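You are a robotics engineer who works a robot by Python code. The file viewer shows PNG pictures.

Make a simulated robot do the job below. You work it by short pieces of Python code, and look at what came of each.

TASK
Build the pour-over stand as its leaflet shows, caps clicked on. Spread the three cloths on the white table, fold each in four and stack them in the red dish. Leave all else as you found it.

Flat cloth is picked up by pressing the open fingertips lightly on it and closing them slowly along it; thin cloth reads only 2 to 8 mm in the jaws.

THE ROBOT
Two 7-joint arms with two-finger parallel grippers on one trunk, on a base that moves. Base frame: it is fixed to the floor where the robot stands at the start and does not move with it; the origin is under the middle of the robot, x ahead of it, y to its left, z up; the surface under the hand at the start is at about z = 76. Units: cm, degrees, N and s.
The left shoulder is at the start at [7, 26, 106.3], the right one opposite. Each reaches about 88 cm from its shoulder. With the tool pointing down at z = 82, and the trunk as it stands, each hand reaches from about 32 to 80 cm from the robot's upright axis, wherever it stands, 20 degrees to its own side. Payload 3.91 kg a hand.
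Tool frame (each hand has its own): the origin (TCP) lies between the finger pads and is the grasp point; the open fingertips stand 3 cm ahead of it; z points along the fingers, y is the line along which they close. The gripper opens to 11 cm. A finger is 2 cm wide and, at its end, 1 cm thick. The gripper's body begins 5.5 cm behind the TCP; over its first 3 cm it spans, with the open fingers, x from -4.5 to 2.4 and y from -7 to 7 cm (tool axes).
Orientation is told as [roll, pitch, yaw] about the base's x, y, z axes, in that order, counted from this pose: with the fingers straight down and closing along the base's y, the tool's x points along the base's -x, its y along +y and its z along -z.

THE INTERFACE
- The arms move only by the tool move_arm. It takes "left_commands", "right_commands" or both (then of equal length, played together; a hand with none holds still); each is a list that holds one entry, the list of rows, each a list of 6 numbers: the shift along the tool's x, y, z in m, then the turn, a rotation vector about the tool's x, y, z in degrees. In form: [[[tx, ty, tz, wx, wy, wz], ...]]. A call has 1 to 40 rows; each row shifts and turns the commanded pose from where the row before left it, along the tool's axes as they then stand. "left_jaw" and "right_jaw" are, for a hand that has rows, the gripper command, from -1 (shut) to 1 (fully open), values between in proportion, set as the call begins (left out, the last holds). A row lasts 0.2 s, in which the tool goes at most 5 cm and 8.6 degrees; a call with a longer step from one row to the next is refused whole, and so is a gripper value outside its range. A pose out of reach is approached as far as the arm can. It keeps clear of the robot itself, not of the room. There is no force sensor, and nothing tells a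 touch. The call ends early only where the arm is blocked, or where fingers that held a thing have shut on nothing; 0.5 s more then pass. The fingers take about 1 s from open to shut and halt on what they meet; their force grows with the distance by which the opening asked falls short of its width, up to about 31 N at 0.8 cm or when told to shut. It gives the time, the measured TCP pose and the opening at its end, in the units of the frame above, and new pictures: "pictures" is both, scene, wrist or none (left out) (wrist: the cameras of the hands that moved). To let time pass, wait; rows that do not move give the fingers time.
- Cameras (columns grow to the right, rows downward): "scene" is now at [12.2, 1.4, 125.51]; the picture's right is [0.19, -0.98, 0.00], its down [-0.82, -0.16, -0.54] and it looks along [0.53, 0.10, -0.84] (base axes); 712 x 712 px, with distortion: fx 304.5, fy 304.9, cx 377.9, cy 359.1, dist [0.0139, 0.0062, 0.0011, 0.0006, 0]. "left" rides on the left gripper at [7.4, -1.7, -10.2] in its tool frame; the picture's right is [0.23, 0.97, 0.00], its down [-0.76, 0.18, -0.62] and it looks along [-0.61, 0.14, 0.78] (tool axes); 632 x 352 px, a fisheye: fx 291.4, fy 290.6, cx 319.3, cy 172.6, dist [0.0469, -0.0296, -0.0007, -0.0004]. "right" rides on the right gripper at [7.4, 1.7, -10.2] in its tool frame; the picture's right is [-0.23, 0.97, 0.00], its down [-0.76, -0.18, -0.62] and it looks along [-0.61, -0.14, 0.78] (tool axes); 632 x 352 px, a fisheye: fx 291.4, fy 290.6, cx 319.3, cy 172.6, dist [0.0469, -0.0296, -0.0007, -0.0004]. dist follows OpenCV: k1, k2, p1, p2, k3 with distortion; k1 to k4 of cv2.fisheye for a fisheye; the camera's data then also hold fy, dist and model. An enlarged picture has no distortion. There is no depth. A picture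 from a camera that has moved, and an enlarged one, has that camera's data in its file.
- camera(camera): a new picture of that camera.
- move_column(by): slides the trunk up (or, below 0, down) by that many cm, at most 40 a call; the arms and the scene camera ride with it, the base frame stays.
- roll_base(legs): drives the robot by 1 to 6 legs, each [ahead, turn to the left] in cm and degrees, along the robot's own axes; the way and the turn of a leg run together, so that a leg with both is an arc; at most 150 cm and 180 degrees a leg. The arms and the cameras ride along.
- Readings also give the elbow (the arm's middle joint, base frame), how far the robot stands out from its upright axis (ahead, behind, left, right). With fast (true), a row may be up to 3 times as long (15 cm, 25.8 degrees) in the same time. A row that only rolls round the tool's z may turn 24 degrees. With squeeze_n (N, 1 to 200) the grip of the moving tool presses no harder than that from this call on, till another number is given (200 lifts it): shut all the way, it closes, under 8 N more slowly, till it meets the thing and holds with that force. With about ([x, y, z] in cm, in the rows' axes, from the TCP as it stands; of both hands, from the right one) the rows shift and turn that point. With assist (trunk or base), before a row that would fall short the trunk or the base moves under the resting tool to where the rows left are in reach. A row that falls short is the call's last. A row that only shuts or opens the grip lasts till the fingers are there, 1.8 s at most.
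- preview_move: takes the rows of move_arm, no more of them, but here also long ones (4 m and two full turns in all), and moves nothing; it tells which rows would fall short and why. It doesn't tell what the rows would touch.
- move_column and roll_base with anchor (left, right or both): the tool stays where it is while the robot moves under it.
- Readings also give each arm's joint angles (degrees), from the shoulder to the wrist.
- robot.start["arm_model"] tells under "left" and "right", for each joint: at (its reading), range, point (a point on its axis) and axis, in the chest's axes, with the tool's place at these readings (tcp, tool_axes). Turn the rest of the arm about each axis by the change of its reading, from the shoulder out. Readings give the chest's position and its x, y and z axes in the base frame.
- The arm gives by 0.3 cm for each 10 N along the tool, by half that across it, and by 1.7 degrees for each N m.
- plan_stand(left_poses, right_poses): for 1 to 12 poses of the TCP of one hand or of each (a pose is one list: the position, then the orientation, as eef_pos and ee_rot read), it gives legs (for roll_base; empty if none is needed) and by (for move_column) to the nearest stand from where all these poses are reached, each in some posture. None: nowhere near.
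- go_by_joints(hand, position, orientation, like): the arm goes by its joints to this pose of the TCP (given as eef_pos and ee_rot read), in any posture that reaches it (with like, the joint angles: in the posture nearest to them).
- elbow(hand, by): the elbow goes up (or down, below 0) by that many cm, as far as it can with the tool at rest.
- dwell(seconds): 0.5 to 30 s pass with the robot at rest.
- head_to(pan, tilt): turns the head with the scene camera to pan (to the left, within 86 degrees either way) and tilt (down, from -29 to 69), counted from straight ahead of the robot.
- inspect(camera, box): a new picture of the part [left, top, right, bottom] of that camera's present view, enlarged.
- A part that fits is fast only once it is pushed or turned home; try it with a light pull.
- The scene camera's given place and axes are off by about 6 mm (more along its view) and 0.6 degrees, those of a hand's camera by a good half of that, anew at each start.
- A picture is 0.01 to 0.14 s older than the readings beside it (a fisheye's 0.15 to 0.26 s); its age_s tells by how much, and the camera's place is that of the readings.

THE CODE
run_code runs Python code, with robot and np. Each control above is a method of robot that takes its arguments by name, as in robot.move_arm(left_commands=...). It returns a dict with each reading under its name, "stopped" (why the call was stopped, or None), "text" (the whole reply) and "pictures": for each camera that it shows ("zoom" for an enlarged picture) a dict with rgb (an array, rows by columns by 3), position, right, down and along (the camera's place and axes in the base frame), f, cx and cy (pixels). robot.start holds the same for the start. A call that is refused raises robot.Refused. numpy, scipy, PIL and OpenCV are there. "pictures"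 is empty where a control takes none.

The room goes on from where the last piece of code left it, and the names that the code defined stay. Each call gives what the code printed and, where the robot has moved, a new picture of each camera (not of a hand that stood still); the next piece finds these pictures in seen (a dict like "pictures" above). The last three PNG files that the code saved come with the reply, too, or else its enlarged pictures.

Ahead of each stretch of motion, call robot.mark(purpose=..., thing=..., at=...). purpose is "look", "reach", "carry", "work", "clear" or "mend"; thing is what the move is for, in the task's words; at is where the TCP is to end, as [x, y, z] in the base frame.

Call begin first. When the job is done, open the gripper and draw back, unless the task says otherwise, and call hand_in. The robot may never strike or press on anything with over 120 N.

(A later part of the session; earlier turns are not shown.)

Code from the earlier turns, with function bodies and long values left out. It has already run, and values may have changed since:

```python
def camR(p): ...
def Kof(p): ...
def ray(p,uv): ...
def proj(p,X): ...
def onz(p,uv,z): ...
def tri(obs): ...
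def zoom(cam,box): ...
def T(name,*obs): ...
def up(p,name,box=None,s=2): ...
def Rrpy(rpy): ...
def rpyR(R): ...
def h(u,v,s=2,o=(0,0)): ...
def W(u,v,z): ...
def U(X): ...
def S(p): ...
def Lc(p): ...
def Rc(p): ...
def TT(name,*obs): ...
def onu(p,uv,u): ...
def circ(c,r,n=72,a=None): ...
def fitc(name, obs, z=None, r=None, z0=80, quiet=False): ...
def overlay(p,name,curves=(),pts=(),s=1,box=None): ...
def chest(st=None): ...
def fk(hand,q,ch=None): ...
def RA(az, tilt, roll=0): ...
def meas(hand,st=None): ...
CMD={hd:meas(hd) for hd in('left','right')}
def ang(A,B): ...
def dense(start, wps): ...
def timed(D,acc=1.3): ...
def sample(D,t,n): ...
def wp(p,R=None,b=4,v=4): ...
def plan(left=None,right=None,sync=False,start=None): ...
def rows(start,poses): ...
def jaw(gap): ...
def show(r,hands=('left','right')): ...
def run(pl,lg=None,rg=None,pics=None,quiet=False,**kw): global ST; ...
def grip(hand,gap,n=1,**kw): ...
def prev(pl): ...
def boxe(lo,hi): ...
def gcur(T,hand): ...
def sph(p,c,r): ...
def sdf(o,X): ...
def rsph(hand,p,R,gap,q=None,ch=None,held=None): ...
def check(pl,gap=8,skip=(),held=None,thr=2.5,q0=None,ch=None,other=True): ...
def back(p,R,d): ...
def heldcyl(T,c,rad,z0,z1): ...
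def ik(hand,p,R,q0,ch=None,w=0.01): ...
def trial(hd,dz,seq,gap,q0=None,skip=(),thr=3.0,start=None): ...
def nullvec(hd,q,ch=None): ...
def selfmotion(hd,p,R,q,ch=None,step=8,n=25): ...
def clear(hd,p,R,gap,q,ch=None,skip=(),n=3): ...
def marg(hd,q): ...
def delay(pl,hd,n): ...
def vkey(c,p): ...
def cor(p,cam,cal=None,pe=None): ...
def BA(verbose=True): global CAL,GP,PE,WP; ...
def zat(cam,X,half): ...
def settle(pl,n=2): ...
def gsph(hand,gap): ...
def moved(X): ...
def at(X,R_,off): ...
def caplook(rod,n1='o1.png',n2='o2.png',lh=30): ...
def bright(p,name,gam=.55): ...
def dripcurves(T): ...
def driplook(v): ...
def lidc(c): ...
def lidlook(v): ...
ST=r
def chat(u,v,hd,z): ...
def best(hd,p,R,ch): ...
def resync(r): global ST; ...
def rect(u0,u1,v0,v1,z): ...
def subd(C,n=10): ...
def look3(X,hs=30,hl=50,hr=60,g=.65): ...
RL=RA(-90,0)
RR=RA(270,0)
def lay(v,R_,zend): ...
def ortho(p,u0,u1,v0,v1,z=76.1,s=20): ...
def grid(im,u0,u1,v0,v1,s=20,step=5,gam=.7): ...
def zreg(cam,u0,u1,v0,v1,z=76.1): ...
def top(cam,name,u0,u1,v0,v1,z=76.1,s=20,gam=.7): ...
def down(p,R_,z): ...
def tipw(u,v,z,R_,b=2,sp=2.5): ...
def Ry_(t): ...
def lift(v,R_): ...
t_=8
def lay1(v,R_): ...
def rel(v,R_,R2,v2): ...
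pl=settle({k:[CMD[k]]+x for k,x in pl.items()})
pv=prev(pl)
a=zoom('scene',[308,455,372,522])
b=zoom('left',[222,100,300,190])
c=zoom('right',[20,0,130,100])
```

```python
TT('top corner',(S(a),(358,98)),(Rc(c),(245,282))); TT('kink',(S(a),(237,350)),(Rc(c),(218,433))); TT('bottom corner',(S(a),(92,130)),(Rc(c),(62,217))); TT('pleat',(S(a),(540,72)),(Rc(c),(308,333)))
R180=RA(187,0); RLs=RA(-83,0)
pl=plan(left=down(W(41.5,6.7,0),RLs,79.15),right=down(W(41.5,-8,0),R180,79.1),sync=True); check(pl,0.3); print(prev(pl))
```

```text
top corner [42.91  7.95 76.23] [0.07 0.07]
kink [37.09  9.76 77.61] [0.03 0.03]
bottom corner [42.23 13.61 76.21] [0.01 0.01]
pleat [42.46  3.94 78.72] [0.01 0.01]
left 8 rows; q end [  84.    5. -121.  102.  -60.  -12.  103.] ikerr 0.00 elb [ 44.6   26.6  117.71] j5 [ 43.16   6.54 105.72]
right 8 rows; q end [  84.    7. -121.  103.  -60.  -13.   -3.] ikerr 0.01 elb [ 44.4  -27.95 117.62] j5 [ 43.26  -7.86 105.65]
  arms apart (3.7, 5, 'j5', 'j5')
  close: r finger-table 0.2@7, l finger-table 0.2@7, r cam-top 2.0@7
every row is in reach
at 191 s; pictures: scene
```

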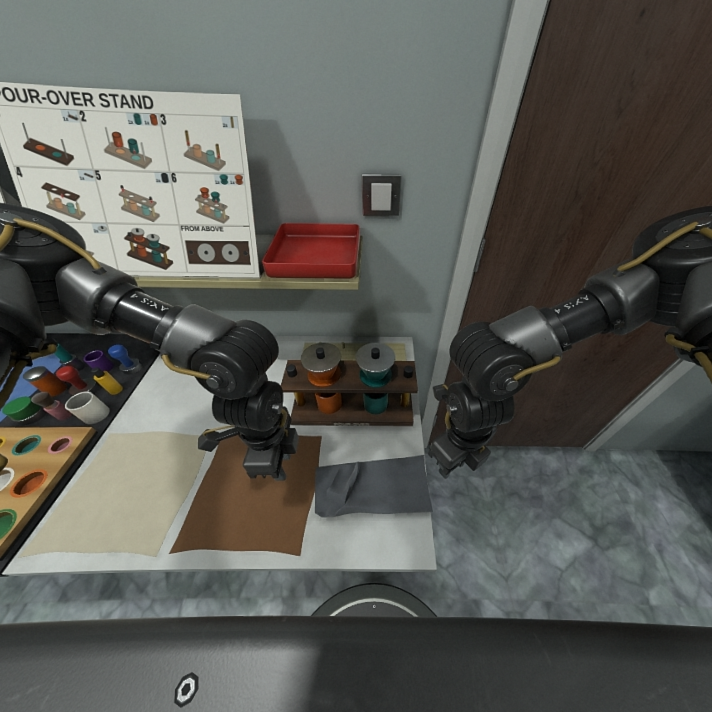

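```python
p=robot.camera(camera='scene')['pictures']['scene']
bright(p,'s0.png',0.7)
top('scene','t0.png',20,56,-16,42)
print(meas('left'),meas('right'))
```

```text
(array([41.59,  5.84, 88.97]), array([[ 0.3 ,  0.96,  0.  ],
       [ 0.96, -0.3 ,  0.  ],
       [ 0.  ,  0.  , -1.  ]])) (array([ 31.87, -25.71,  88.96]), array([[ 0.95,  0.31, -0.  ],
       [ 0.31, -0.95,  0.  ],
       [-0.  , -0.  , -1.  ]]))
at 191 s; pictures: s0.png, t0.png
```

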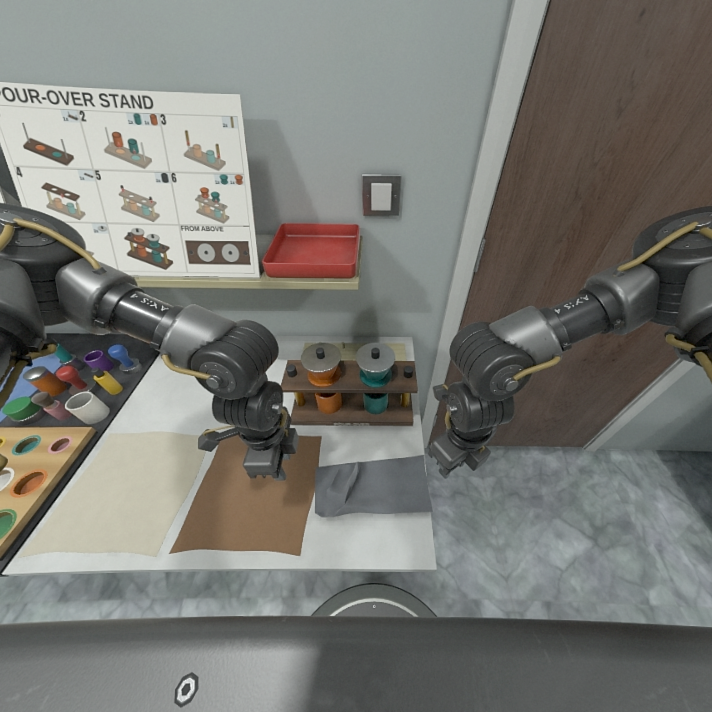

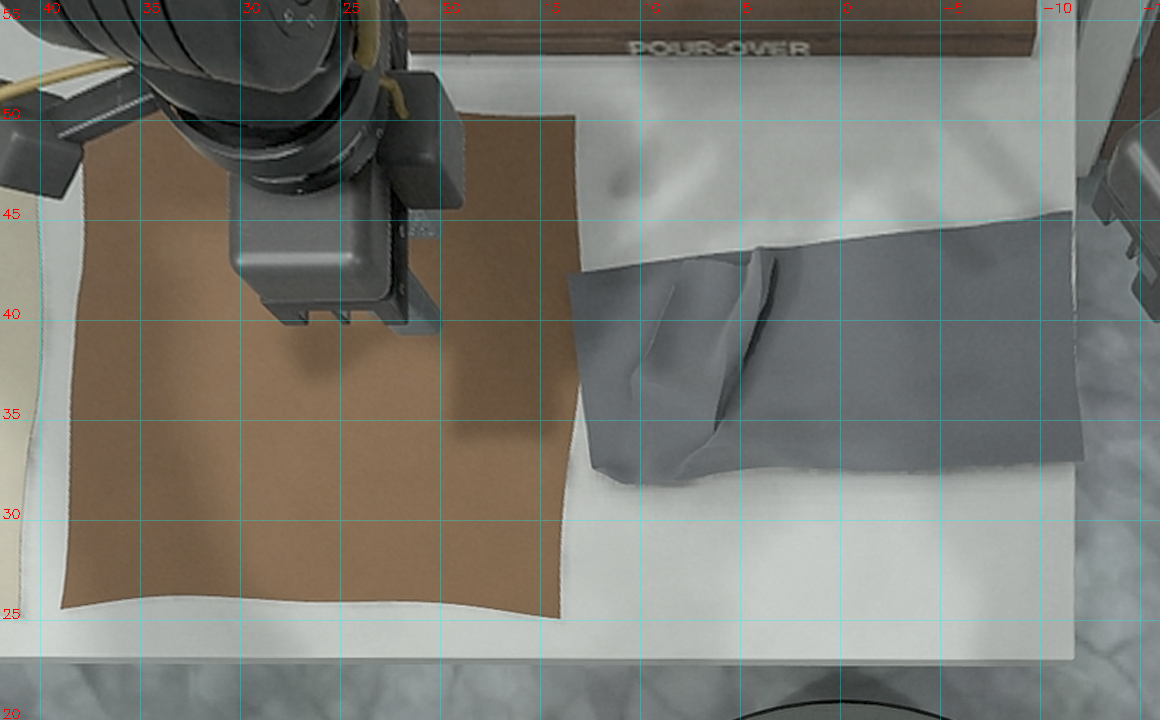

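```python
z=zat('scene',W(38,7,76.5),10); bright(z,'z0.png',0.7)
```

```text
at 191 s; pictures: z0.png
```

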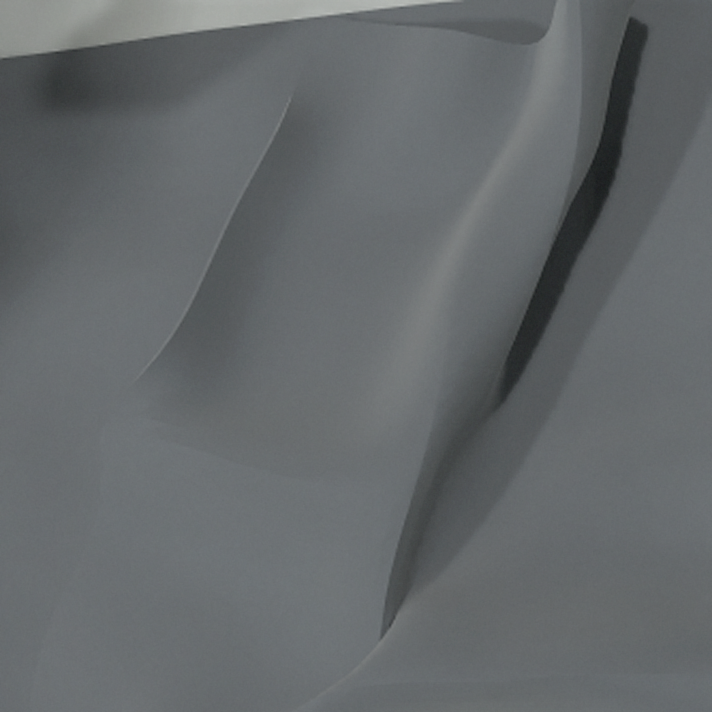

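```python
RLs=RA(-83,0); R180=RA(187,0)
pl=plan(left=down(W(41.5,6.7,0),RLs,79.15),right=down(W(41.5,-8,0),R180,79.1),sync=True)
check(pl,gap=1); print(prev(pl))
```

```text
left 8 rows; q end [  84.    5. -121.  102.  -60.  -12.  103.] ikerr 0.00 elb [ 44.6   26.6  117.71] j5 [ 43.16   6.54 105.72]
right 8 rows; q end [  84.    7. -121.  103.  -60.  -13.   -3.] ikerr 0.01 elb [ 44.4  -27.95 117.62] j5 [ 43.26  -7.86 105.65]
  arms apart (3.7, 5, 'j5', 'j5')
  close: r finger-table 0.2@7, l finger-table 0.2@7, r cam-top 2.0@7
every row is in reach
at 191 s; pictures: scene
```

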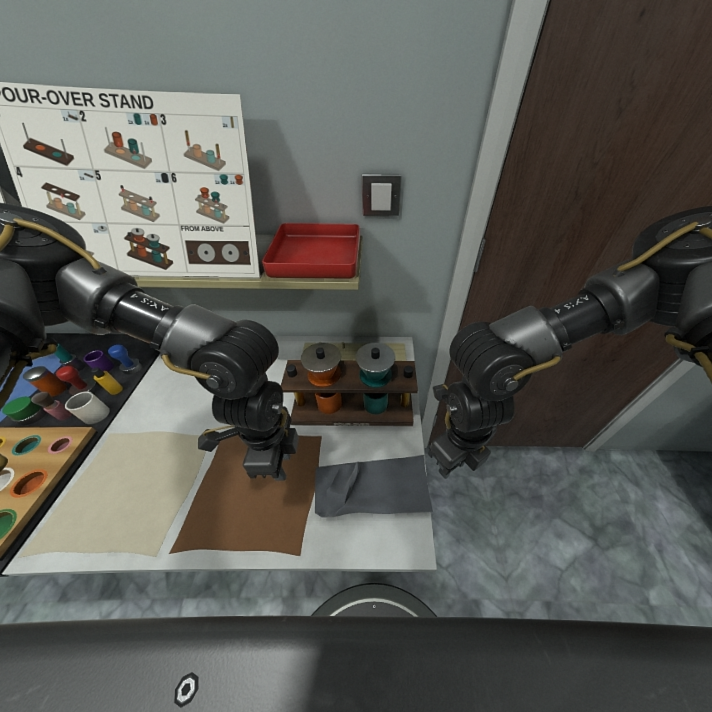

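```python
pl=plan(left=down(W(41.5,6.7,0),RLs,79.15),right=down(W(40.5,-8,0),R180,79.1),sync=True)
check(pl,gap=1); t=prev(pl); print(t)
if t.startswith('every'):
    robot.mark(purpose='mend',thing='grey cloth',at=list(map(float,W(41.5,6.7,79.15))))
    r=run(settle(pl,1),lg=0,rg=0,squeeze_n=20)
    print(U(meas('left')[0]),U(meas('right')[0]))
```

```text
left 8 rows; q end [  84.    5. -121.  102.  -60.  -12.  103.] ikerr 0.00 elb [ 44.6   26.6  117.71] j5 [ 43.16   6.54 105.72]
right 8 rows; q end [  83.    7. -121.  105.  -60.  -14.   -1.] ikerr 0.01 elb [ 44.38 -27.86 117.49] j5 [ 42.4   -7.79 105.62]
  arms apart (3.7, 5, 'j5', 'j5')
  close: r finger-table 0.2@7, l finger-table 0.2@7
every row is in reach
t 192.6 stopped: None
left uvz [41.46  6.64 79.21] err [-0.04 -0.06  0.06] 0.2deg gap 0.0 q [84.2, 4.9, -121.3, 102.3, -59.9, -12.0, 103.1] elb [ 44.65  26.47 117.8 ]
right uvz [40.56 -8.03 79.16] err [ 0.06 -0.03  0.06] 0.4deg gap 0.0 q [83.9, 6.5, -121.3, 105.0, -60.4, -13.7, -1.0] elb [ 44.49 -27.83 117.6 ]
[41.46  6.64 79.21] [40.56 -8.03 79.16]
at 193 s; pictures: scene, right, left
```

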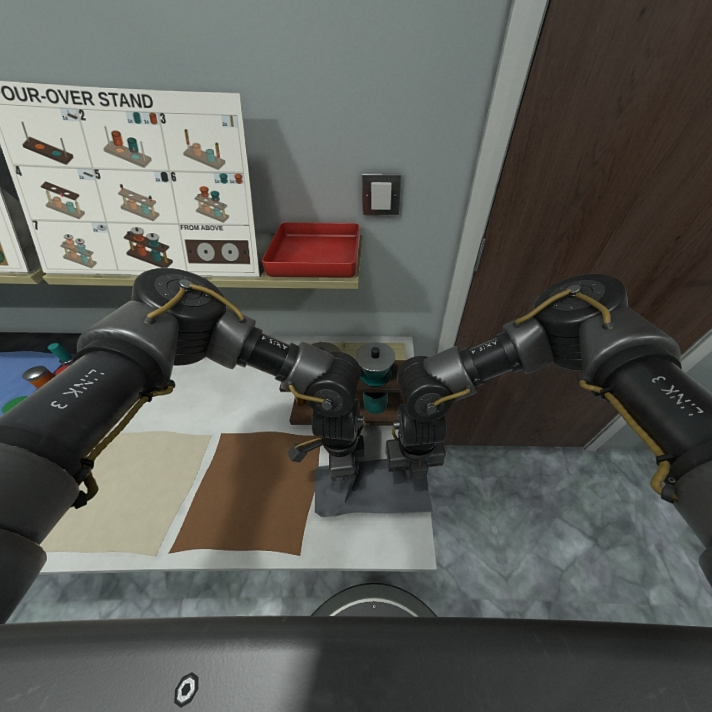

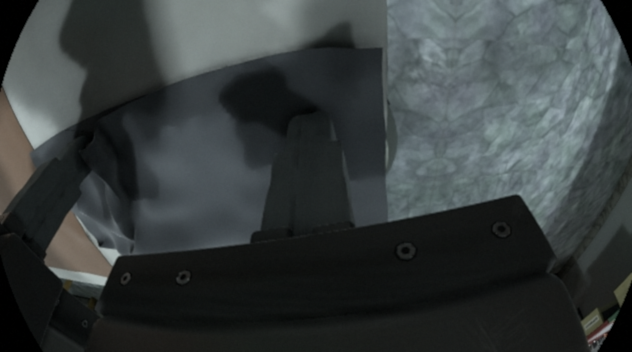

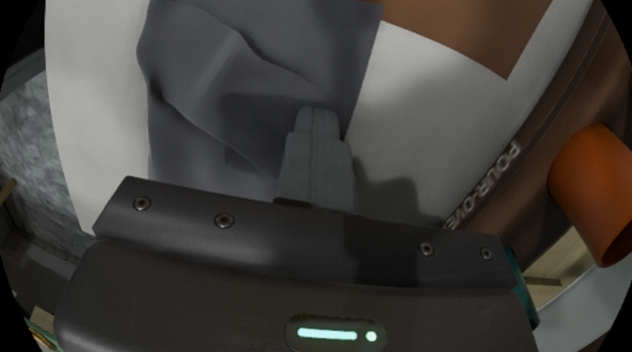

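```python
pl=plan(left=[wp(W(41.5,6.7,79.12),RLs,.1,.3),wp(W(41.1,12.0,79.12),RLs,.1,1.2)],right=[wp(W(40.5,-8,78.98),R180,.1,.4)])
check(pl,gap=1); t=prev(pl); print(t)
robot.mark(purpose='mend',thing='grey cloth',at=list(map(float,W(41.1,12,79.12))))
r=run(settle(pl,2))
p=Lc(robot.camera(camera='left')['pictures']['left']); bright(p,'l0.png',.6)
```

```text
left 5 rows; q end [  85.   13. -123.  108.  -58.  -15.  100.] ikerr 0.00 elb [ 44.25  31.58 118.25] j5 [ 43.09  11.9  105.61]
right 5 rows; q end [  84.    7. -121.  105.  -60.  -14.   -1.] ikerr 0.00 elb [ 44.36 -27.82 117.44] j5 [ 42.38  -7.79 105.5 ]
  arms apart (4.6, 0, 'j5', 'j5')
  close: r finger-table 0.1@0, l finger-table 0.2@0
every row is in reach
t 195.0 stopped: None
left uvz [41.1  11.93 79.24] err [ 0.   -0.07  0.12] 0.2deg gap 0.0 q [85.2, 12.4, -123.8, 108.3, -57.7, -14.9, 100.2] elb [ 44.34  31.51 118.5 ]
right uvz [40.57 -7.99 79.15] err [0.07 0.01 0.17] 0.1deg gap 0.0 q [83.7, 6.6, -121.3, 105.0, -60.3, -13.9, -0.6] elb [ 44.39 -27.86 117.6 ]
at 195 s; pictures: scene, left, l0.png
```

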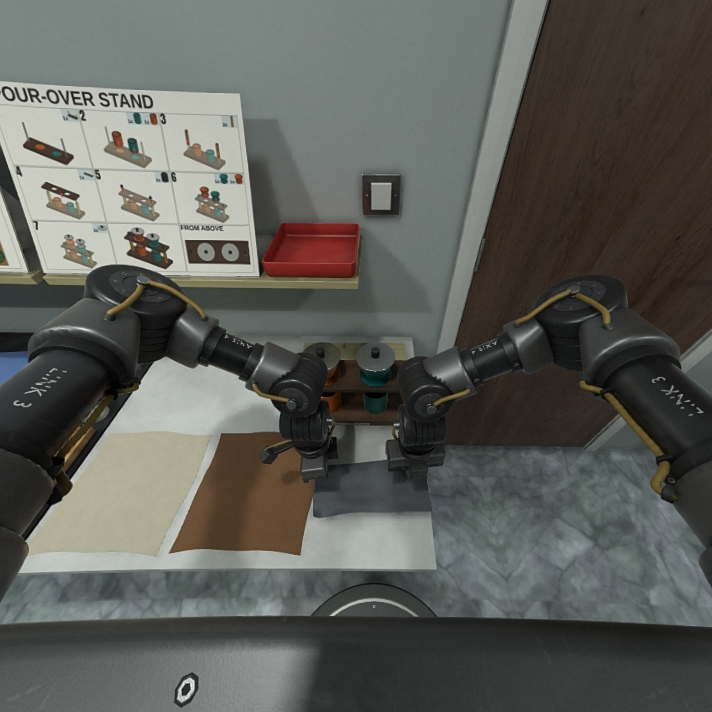

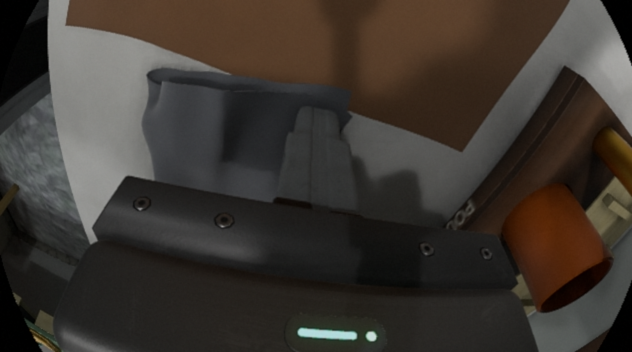

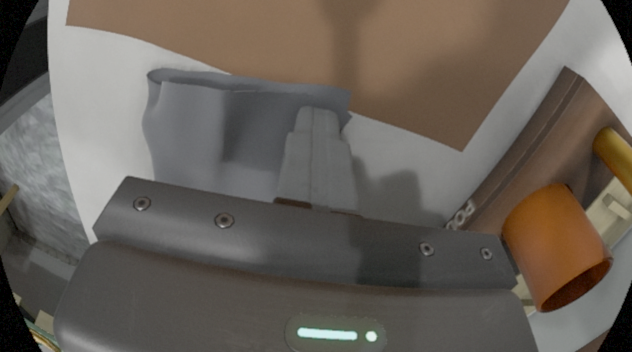

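```python
z=zoom('left',[130,30,390,230]); bright(z,'z0.png',0.55)
top('scene','t0.png',26,50,-16,20,s=30)
top('left','t1.png',28,48,2,18,s=40)
```

```text
at 195 s; pictures: z0.png, t0.png, t1.png
```

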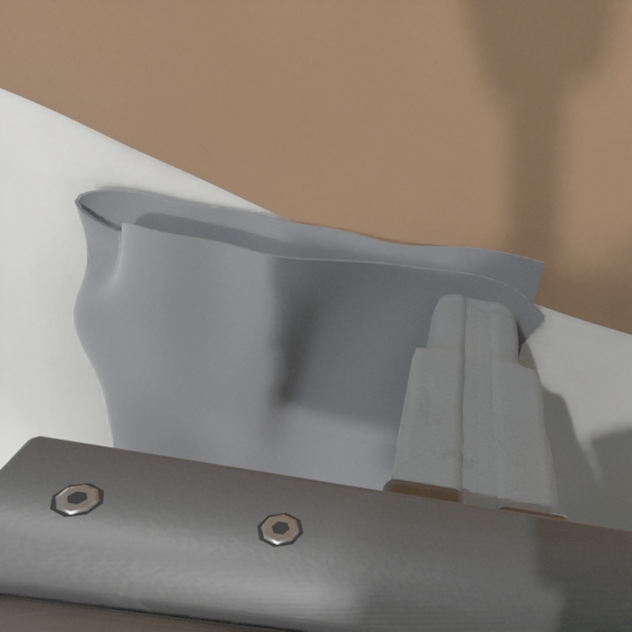

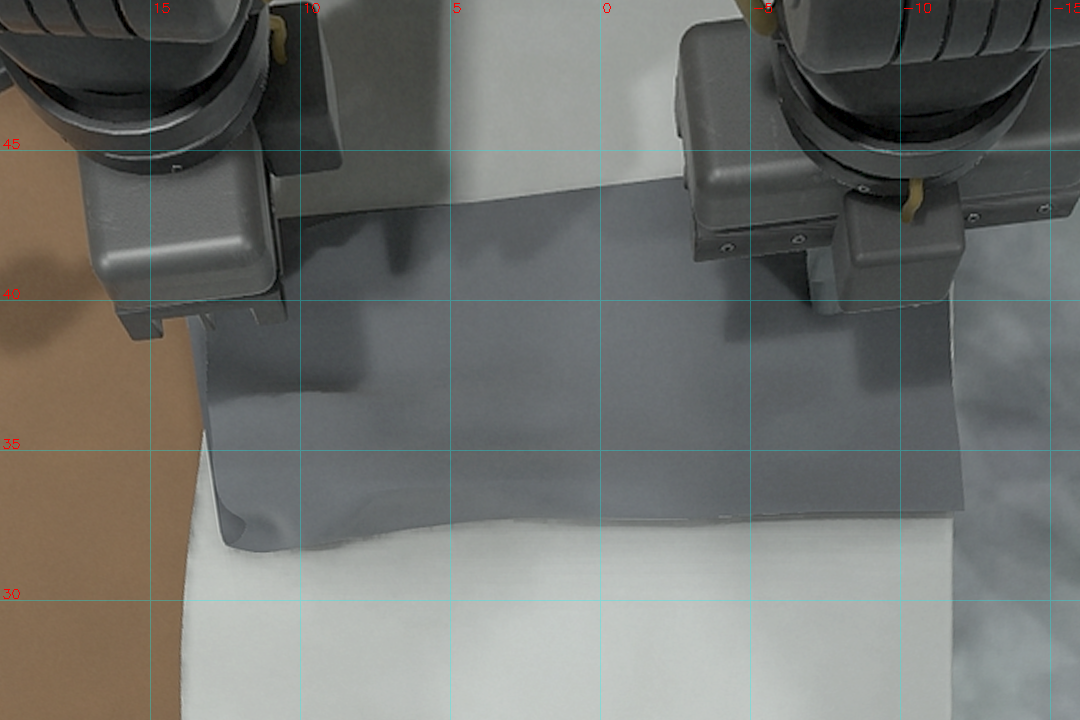

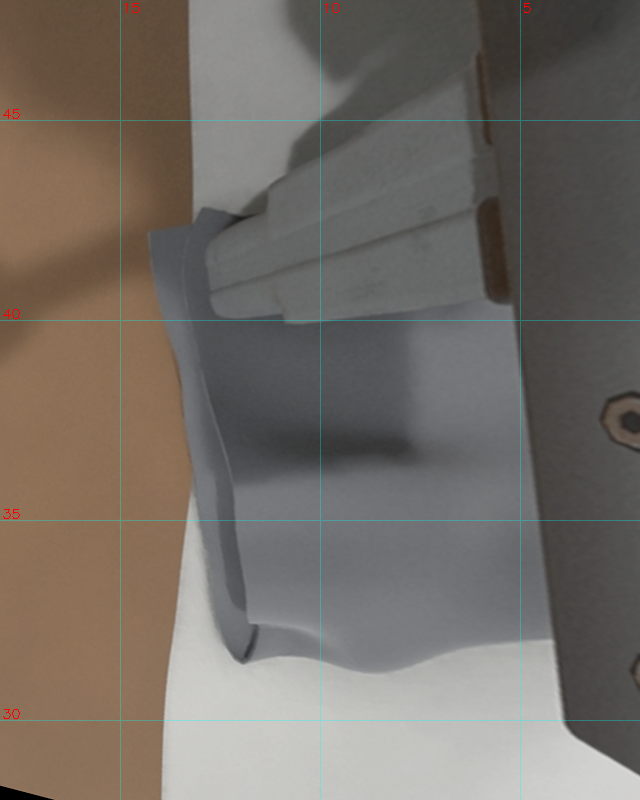

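```python
R185=RA(185,0)
pl=plan(left=[wp(W(41.1,12.0,81.5),RLs,1.5,2.5),wp(W(38,26,90),RA(-80,0),2,4)],
        right=[wp(W(40.5,-8,81.5),R180,1.2,2),wp(W(38.1,0.5,82),R185,1.2,3),wp(W(38.1,0.5,80.6),R185,.5,1.5)])
check(pl,gap=3.4); t=prev(pl); print(t)
for k in pl: print(k,[np.round(U(x[0]),1).tolist() for x in pl[k]])
```

```text
left 8 rows; q end [ 101.   37. -125.  132.  -62.  -12.  100.] ikerr 0.01 elb [ 38.6   46.56 127.77] j5 [ 39.56  26.   116.59]
right 8 rows; q end [  84.   -6. -118.  100.  -64.  -11.   10.] ikerr 0.00 elb [ 43.85 -19.6  117.68] j5 [ 39.54   0.89 107.21]
  arms apart (8.4, 2, 'j5', 'j5')
  close: r finger-table 1.1@0, l finger-table 1.2@0
every row is in reach
left [[41.1, 12.0, 80.1], [40.9, 12.8, 81.9], [40.4, 15.3, 83.5], [39.7, 18.3, 85.4], [39.0, 21.3, 87.2], [38.5, 23.8, 88.7], [38.1, 25.3, 89.6], [38.0, 26.0, 90.0]]
right [[40.5, -8.0, 80.0], [40.2, -6.9, 81.6], [39.4, -4.1, 81.7], [38.6, -1.4, 81.9], [38.1, 0.4, 81.5], [38.1, 0.5, 80.6], [38.1, 0.5, 80.6], [38.1, 0.5, 80.6]]
at 195 s; pictures: scene
```

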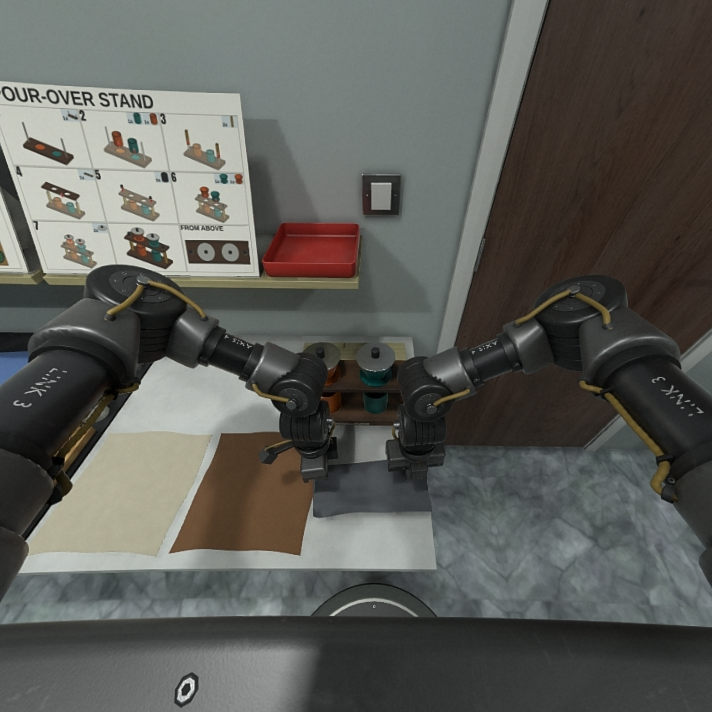

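```python
pl1=plan(left=[wp(W(41.1,12.0,81.2),RLs,1,3)],right=[wp(W(40.5,-8,81.2),R180,1,3)],sync=True)
robot.mark(purpose='reach',thing='grey cloth',at=list(map(float,W(38.1,.5,79.1))))
run(pl1,quiet=True)
pl=plan(left=[wp(W(38,26,90),RA(-80,0),2,4)],
        right=[wp(W(38.1,0.5,82),R185,1.2,3),wp(W(38.1,0.5,80.6),R185,.5,1.5)])
r=run(settle(pl,1),lg=3.4,rg=3.4)
top('scene','t0.png',26,50,-16,20,s=30)
top('right','t1.png',28,50,-16,18,s=30)
```

```text
t 197.9 stopped: None
left uvz [38.02 25.96 89.96] err [ 0.02 -0.04 -0.04] 0.1deg gap 3.39 q [101.2, 36.8, -125.1, 132.3, -62.5, -11.5, 100.0] elb [ 38.69  46.61 127.7 ]
right uvz [38.16  0.43 80.59] err [ 0.06 -0.07 -0.01] 0.3deg gap 3.39 q [83.9, -5.7, -118.0, 100.6, -64.1, -10.7, 9.8] elb [ 43.92 -19.63 117.8 ]
at 198 s; pictures: scene, right, left, t0.png, t1.png
```

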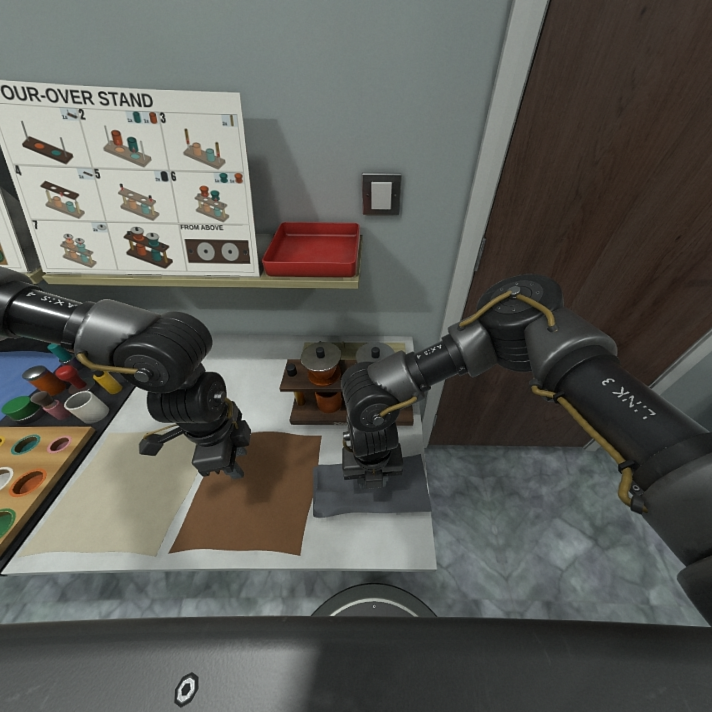

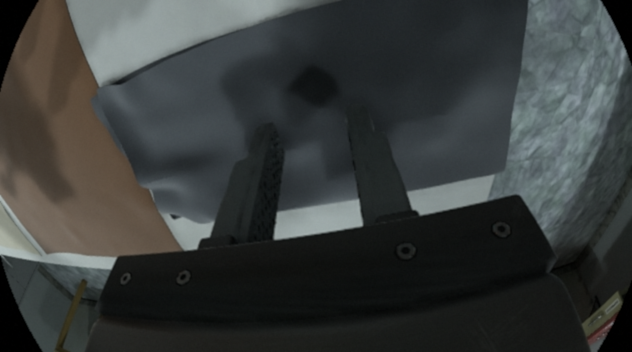

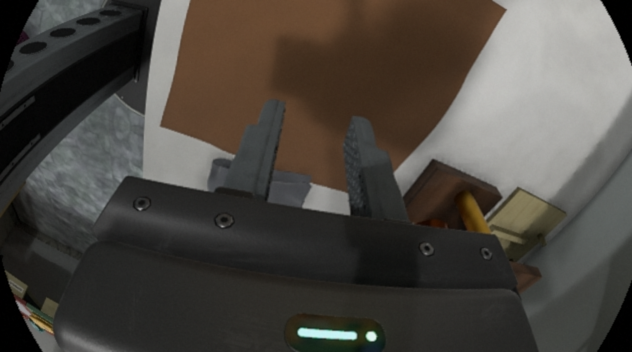

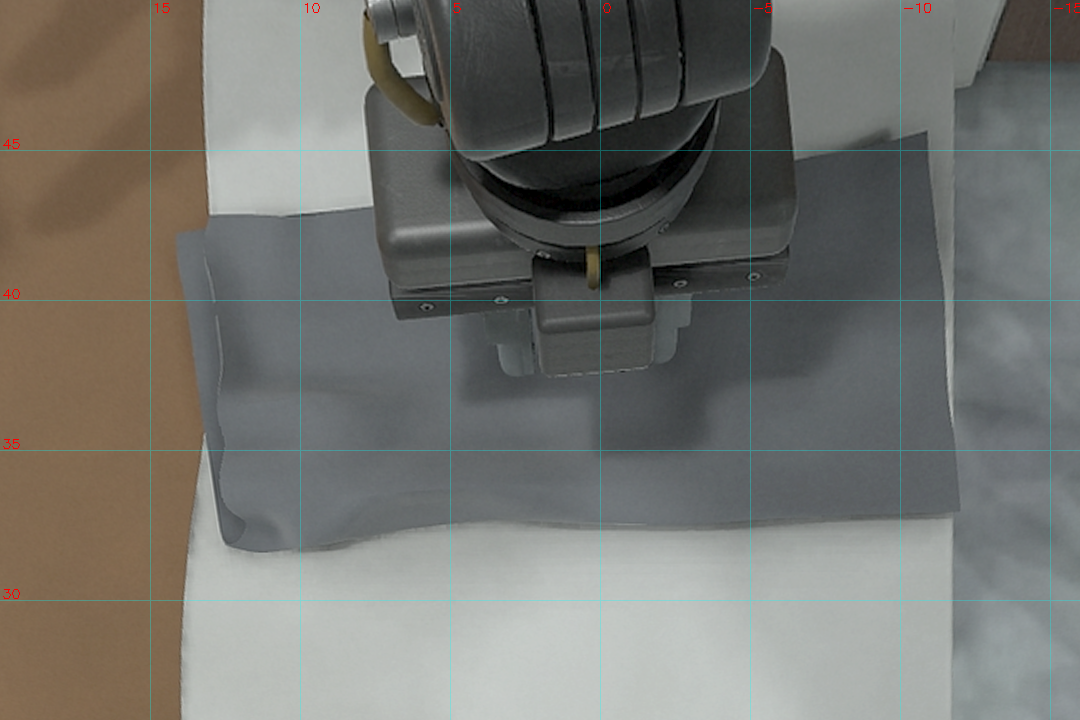

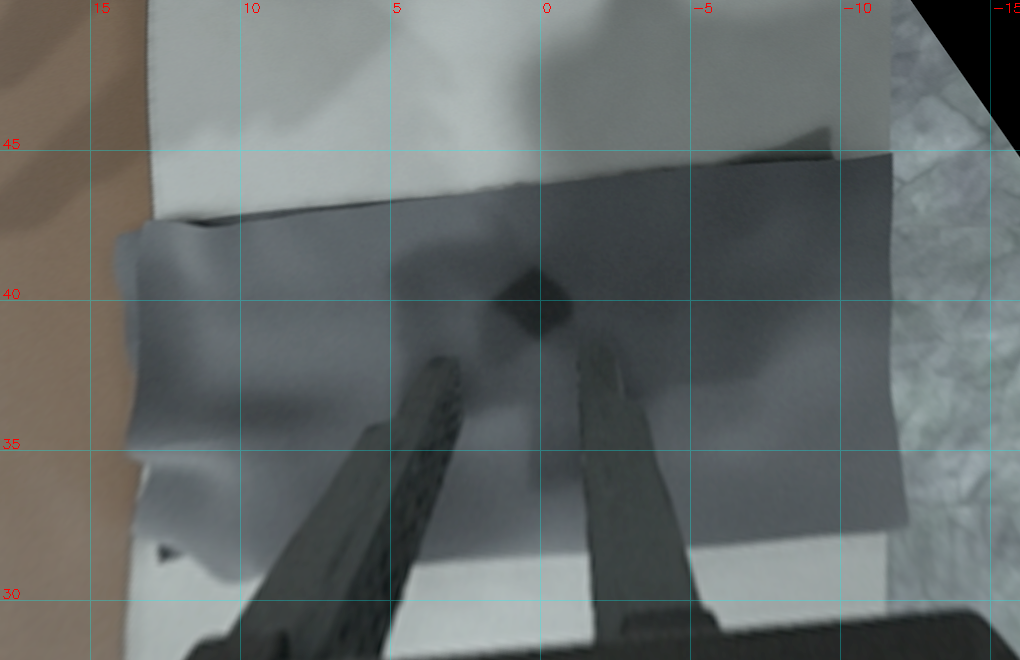

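```python
pl=plan(right=[wp(W(38.1,0.8,79.7),R185,.3,1),wp(W(38.1,0.8,78.98),R185,v=.5)])
robot.mark(purpose='reach',thing='grey cloth',at=list(map(float,W(38.1,.8,79.0))))
r=run(pl)
robot.mark(purpose='work',thing='grey cloth',at=list(map(float,W(38.1,.8,79.0))))
r=grip('right',0,n=1,squeeze_n=7)
if r['right_finger_gap']>0.7: r=grip('right',0,n=4)
top('scene','t0.png',26,50,-16,20,s=30)
p=Rc(robot.camera(camera='right')['pictures']['right']); z=zoom('right',[100,0,540,245]); bright(z,'z0.png',.5)
```

```text
t 198.8 stopped: None
right uvz [38.14  0.79 79.15] err [ 0.04 -0.01  0.17] 0.4deg gap 3.39 q [82.1, -6.4, -118.9, 98.2, -63.2, -11.5, 8.3] elb [ 43.68 -19.18 116.6 ]
t 201.4 stopped: None
right uvz [38.08  0.77 79.15] err [-0.02 -0.03  0.17] 0.2deg gap 0.18 q [82.1, -6.3, -118.8, 98.5, -63.3, -11.9, 8.6] elb [ 43.71 -19.27 116.6 ]
at 201 s; pictures: scene, right, t0.png, z0.png
```

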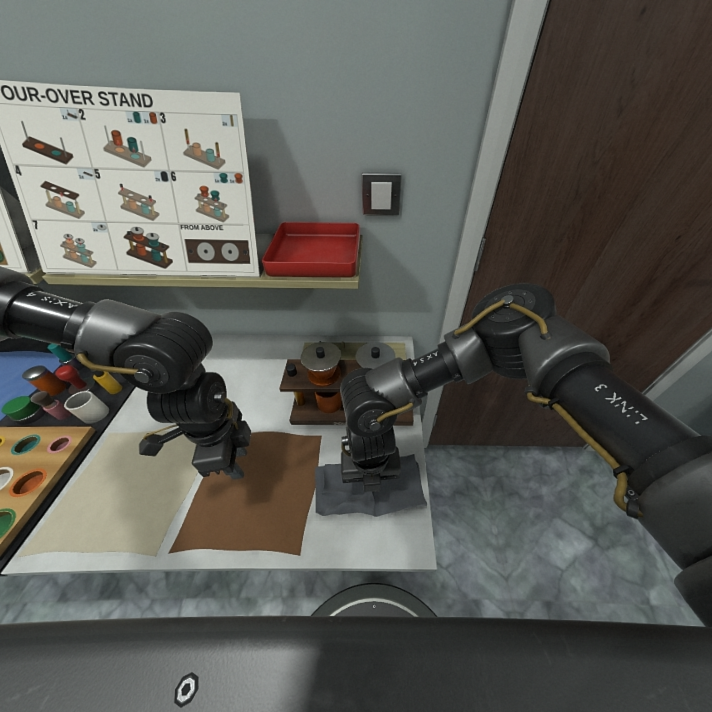

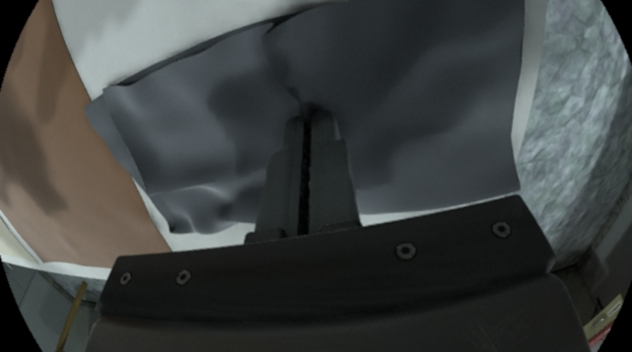

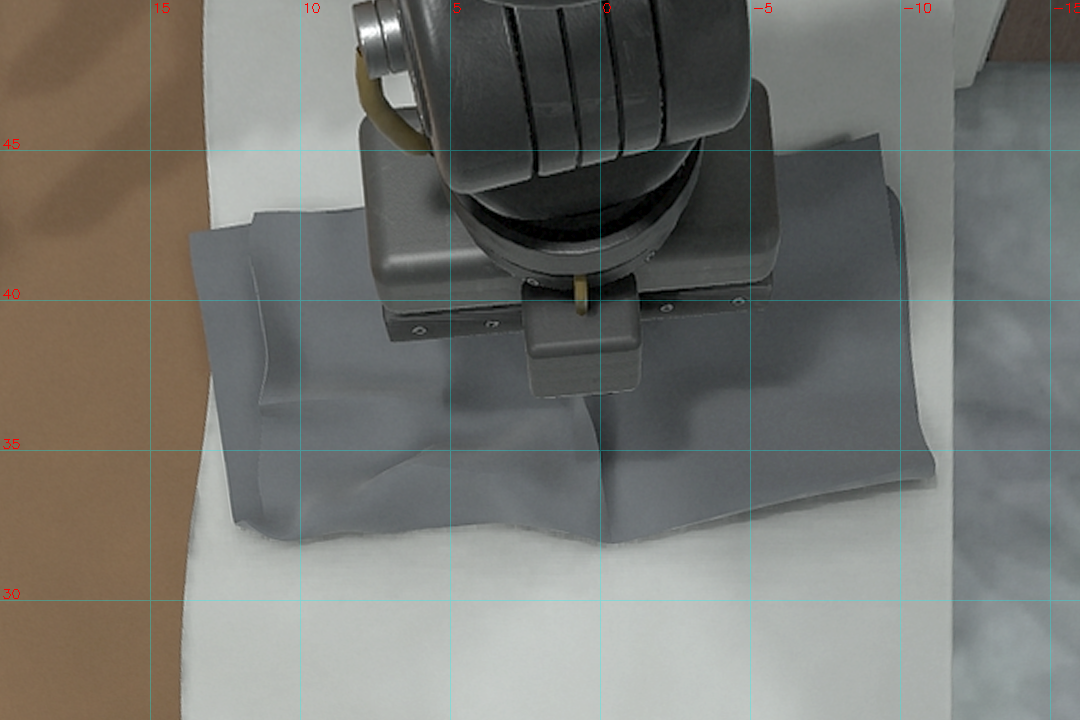

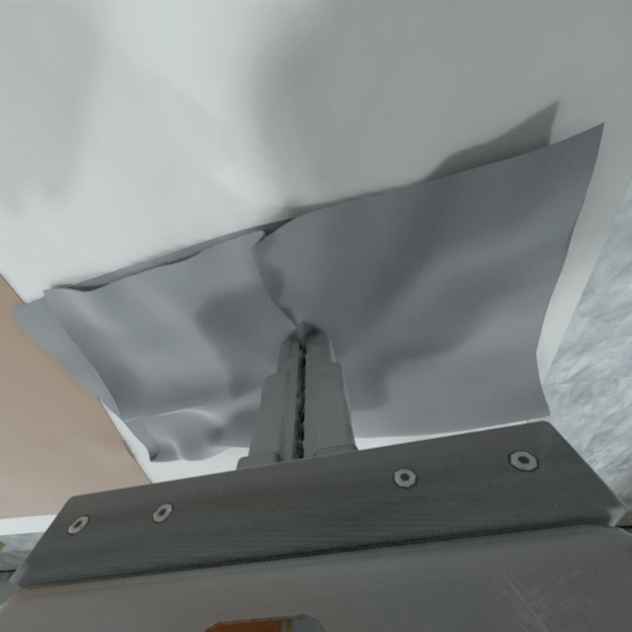

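```python
z=zoom('right',[230,0,370,140]); bright(z,'z0.png',.45)
z=zat('scene',W(35,1,76.5),30); bright(z,'z1.png',.6)
z=zat('scene',W(40,-8,76.5),25); bright(z,'z2.png',.6)
print(ST['right_finger_gap'])
```

```text
0.18
at 201 s; pictures: z0.png, z1.png, z2.png
```

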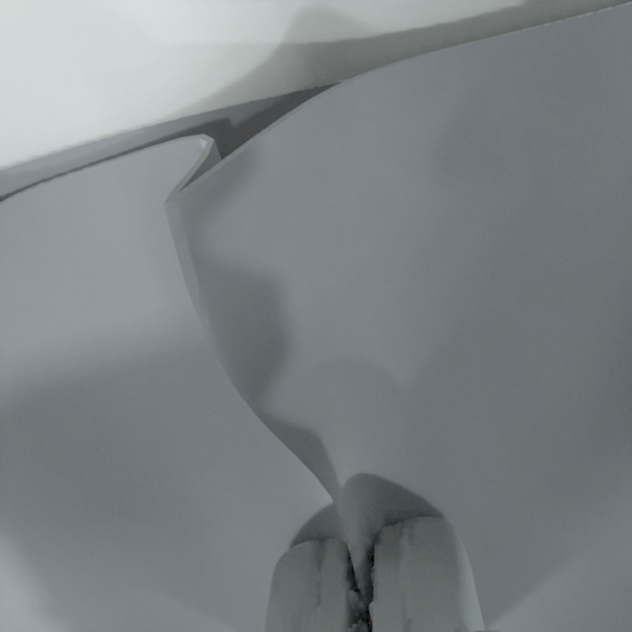

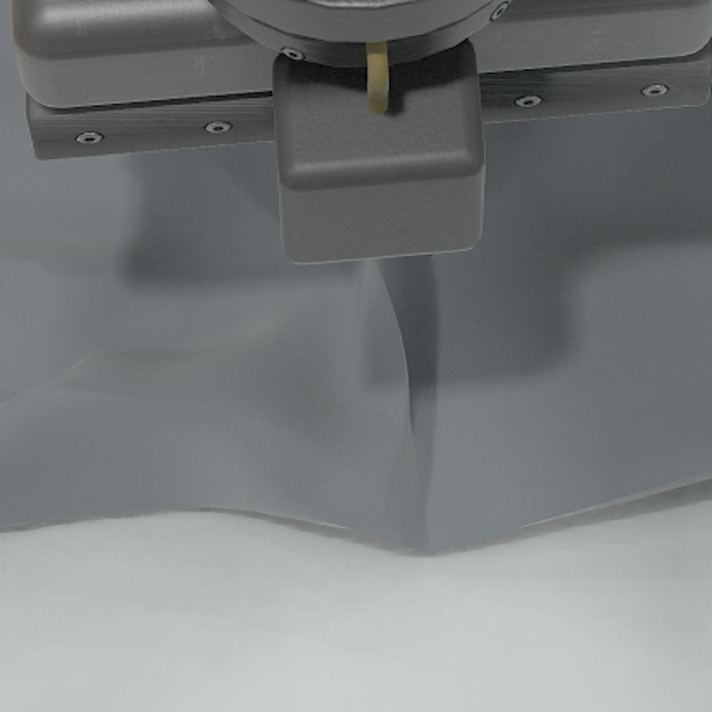

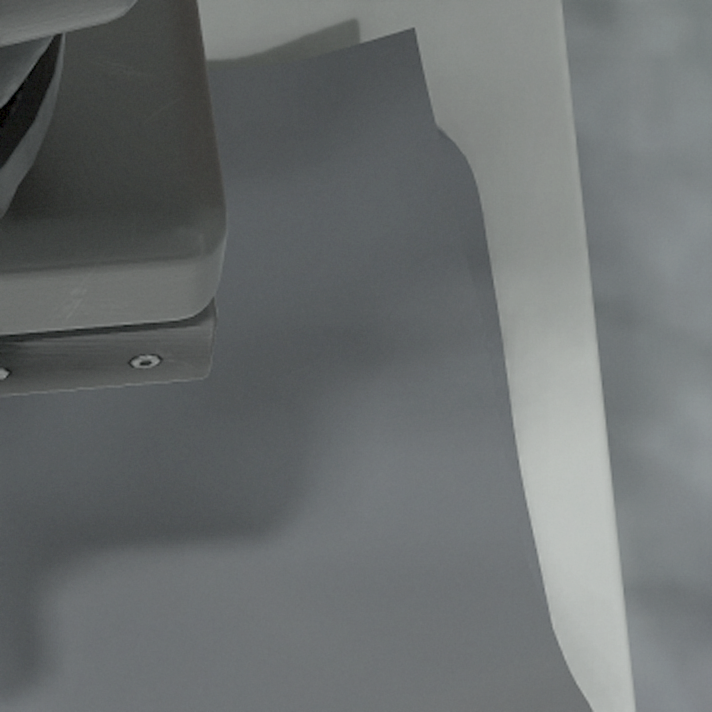

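```python
robot.mark(purpose='mend',thing='grey cloth',at=list(map(float,W(38.1,.8,79.0))))
r=grip('right',3.5,n=1)
top('scene','t0.png',26,50,-16,20,s=30)
for t_ in (20,25,30,35,45):
    R=RA(5,t_,180); tt=np.radians(t_)
    P=W(33.6-(3*np.sin(tt)-np.cos(tt)),0.5,76.2+3*np.cos(tt)+np.sin(tt))
    pl=plan(right=[wp(W(38.1,.8,81),R185,1,2),wp(P+[0,0,2],R,1,3),wp(P,R,v=.7)])
    check(pl,gap=5); print(t_,prev(pl)[:300])
```

```text
t 202.2 stopped: None
right uvz [38.11  0.83 79.15] err [0.01 0.03 0.17] 0.3deg gap 3.42 q [82.1, -6.3, -118.8, 98.4, -63.2, -11.9, 8.5] elb [ 43.71 -19.27 116.6 ]
right 8 rows; q end [  81.  -18. -127.  113.  -75.  -37.   40.] ikerr 0.01 elb [ 41.5  -12.26 115.74] j5 [ 28.03   3.05 104.25]
  arms apart (14.3, 2, 'wrist', 'j5')
  close: r finger-table 0.4@7
20 every row is in reach
right 9 rows; q end [  80.  -22. -130.  114.  -80.  -41.   49.] ikerr 0.01 elb [ 40.34  -9.84 115.28] j5 [ 25.48   3.69 103.27]
  arms apart (14.3, 3, 'wrist', 'j5')
  close: r finger-table 0.5@8
25 every row is in reach
right 10 rows; q end [  79.  -21. -132.  114.  -80.  -46.   50.] ikerr 2.05 elb [ 40.33 -10.18 114.62] j5 [ 25.46   3.04 102.28]
  arms apart (14.2, 3, 'wrist', 'j5')
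  close: r finger-table 0.5@9
30 right hand would fall short: row 8 (row 8: joint 2, 5 at its end (1 is at the shoulder); short by 0.9 cm and 3.0 degrees; another posture of the arm reaches the last pose; with assist the robot looks for a place from which the rows are in reach)
right 11 rows; q end [  78.  -21. -134.  113.  -80.  -50.   49.] ikerr 4.03 elb [ 40.35 -10.59 113.96] j5 [ 25.69   2.38 101.13]
  arms apart (14.2, 3, 'wrist', 'j5')
  close: r finger-table 0.5@10
35 right hand would fall short: row 8, 9 (row 8: joint 2, 5 at its end (1 is at the shoulder); short by 0.8 cm and 5.0 degrees; another posture of the arm reaches the last pose; with assist the robot looks for a place from which the rows are in reach)
right 12 rows; q end [  75.  -22. -138.  110.  -83.  -58.   52.] ikerr 7.07 elb [ 39.43  -9.98 111.93] j5 [25.01  2.33 98.21]
  arms apart (14.2, 3, 'wrist', 'j5')
  close: r finger-table 0.5@11
45 right hand would fall short: row 7, 8, 9, 10 (row 7: joint 2, 5 at its end (1 is at the shoulder); short by 0.3 cm and 2.0 degrees; another posture of the arm reaches the last pose; with assist the robot looks for a place from which the rows are in reach)
at 202 s; pictures: scene, right, t0.png
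```

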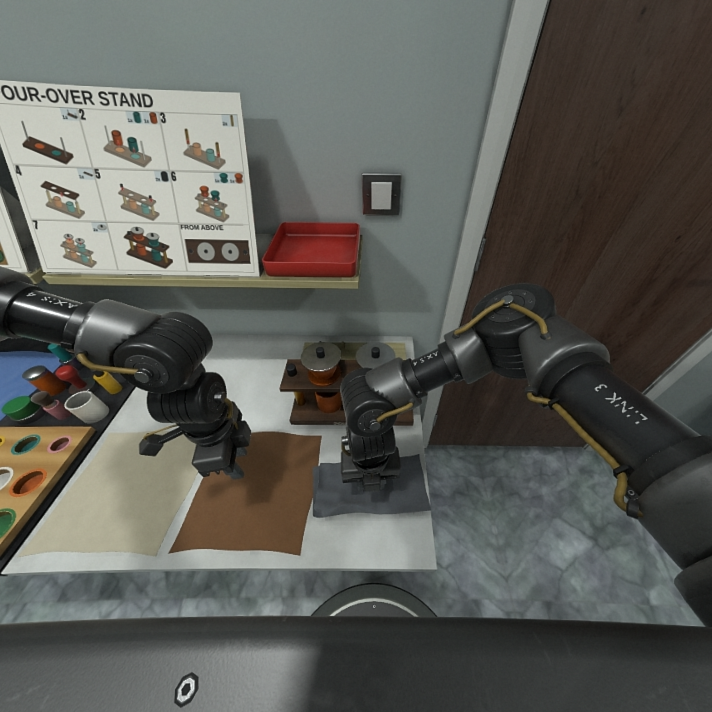

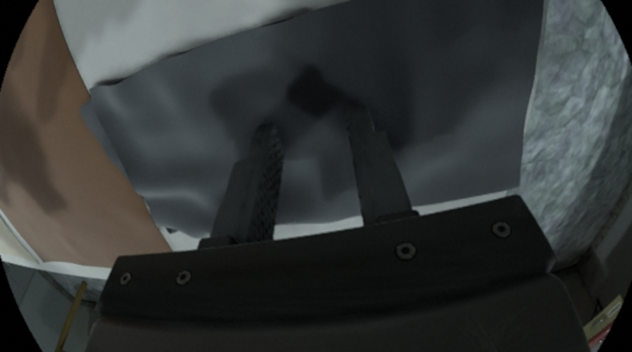

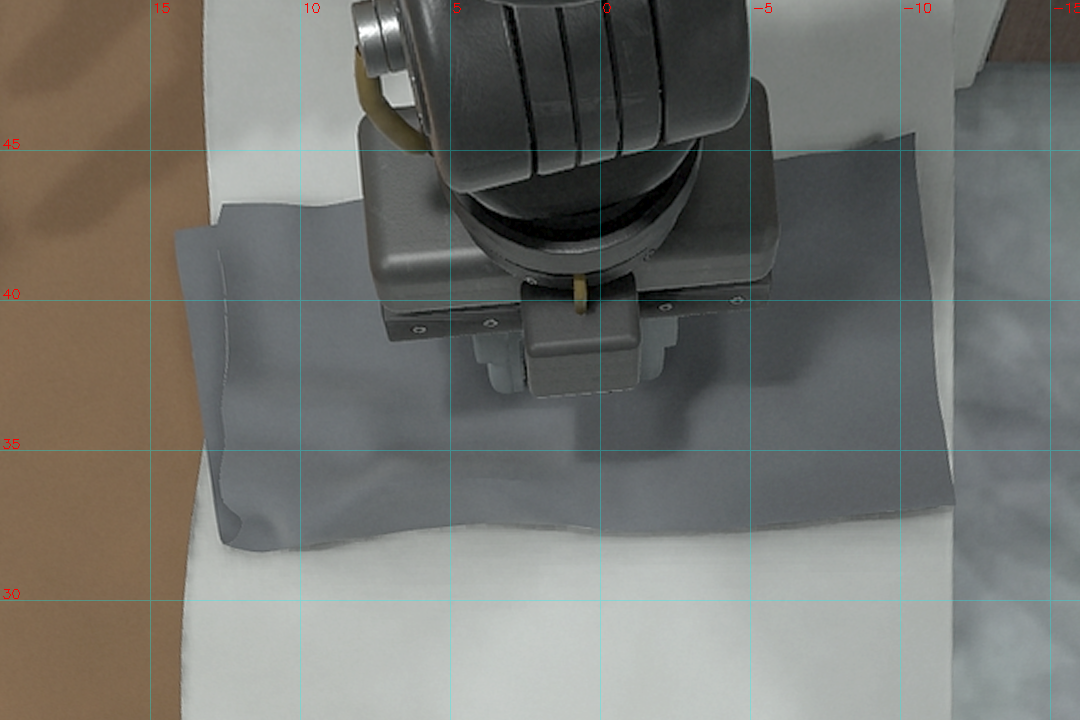

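```python
Rp=RA(4,17,180)
P=W(32.9,0.4,79.15)
pl1=plan(right=[wp(W(38.1,.8,80.6),R185,1,2)])
robot.mark(purpose='reach',thing='grey cloth',at=list(map(float,P)))
pl=plan(right=[wp(W(38.1,.8,81),R185,1,2),wp(P+[0,0,2],Rp,1,3),wp(P+[0,0,.8],Rp,.3,1.2),wp(P,Rp,v=.45)])
check(pl,gap=5); t=prev(pl); print(t)
if t.startswith('every'):
    run({'right':pl['right'][:1]},quiet=True)
    r=run({'right':pl['right'][1:]},rg=5)
    top('scene','t0.png',26,50,-16,20,s=30)
    z=zoom('right',[180,40,460,245]); bright(z,'z0.png',.5)
```

```text
right 8 rows; q end [  80.  -16. -126.  113.  -74.  -35.   38.] ikerr 0.01 elb [ 41.75 -13.01 115.55] j5 [ 28.62   2.86 104.43]
  arms apart (14.3, 2, 'wrist', 'j5')
  close: r finger-table 0.2@7
every row is in reach
t 204.8 stopped: None
right uvz [32.97  0.32 79.31] err [ 0.07 -0.08  0.16] 0.3deg gap 4.98 q [80.8, -16.3, -125.9, 113.4, -73.3, -34.9, 38.3] elb [ 41.78 -13.07 115.8 ]
at 205 s; pictures: scene, right, t0.png, z0.png
```

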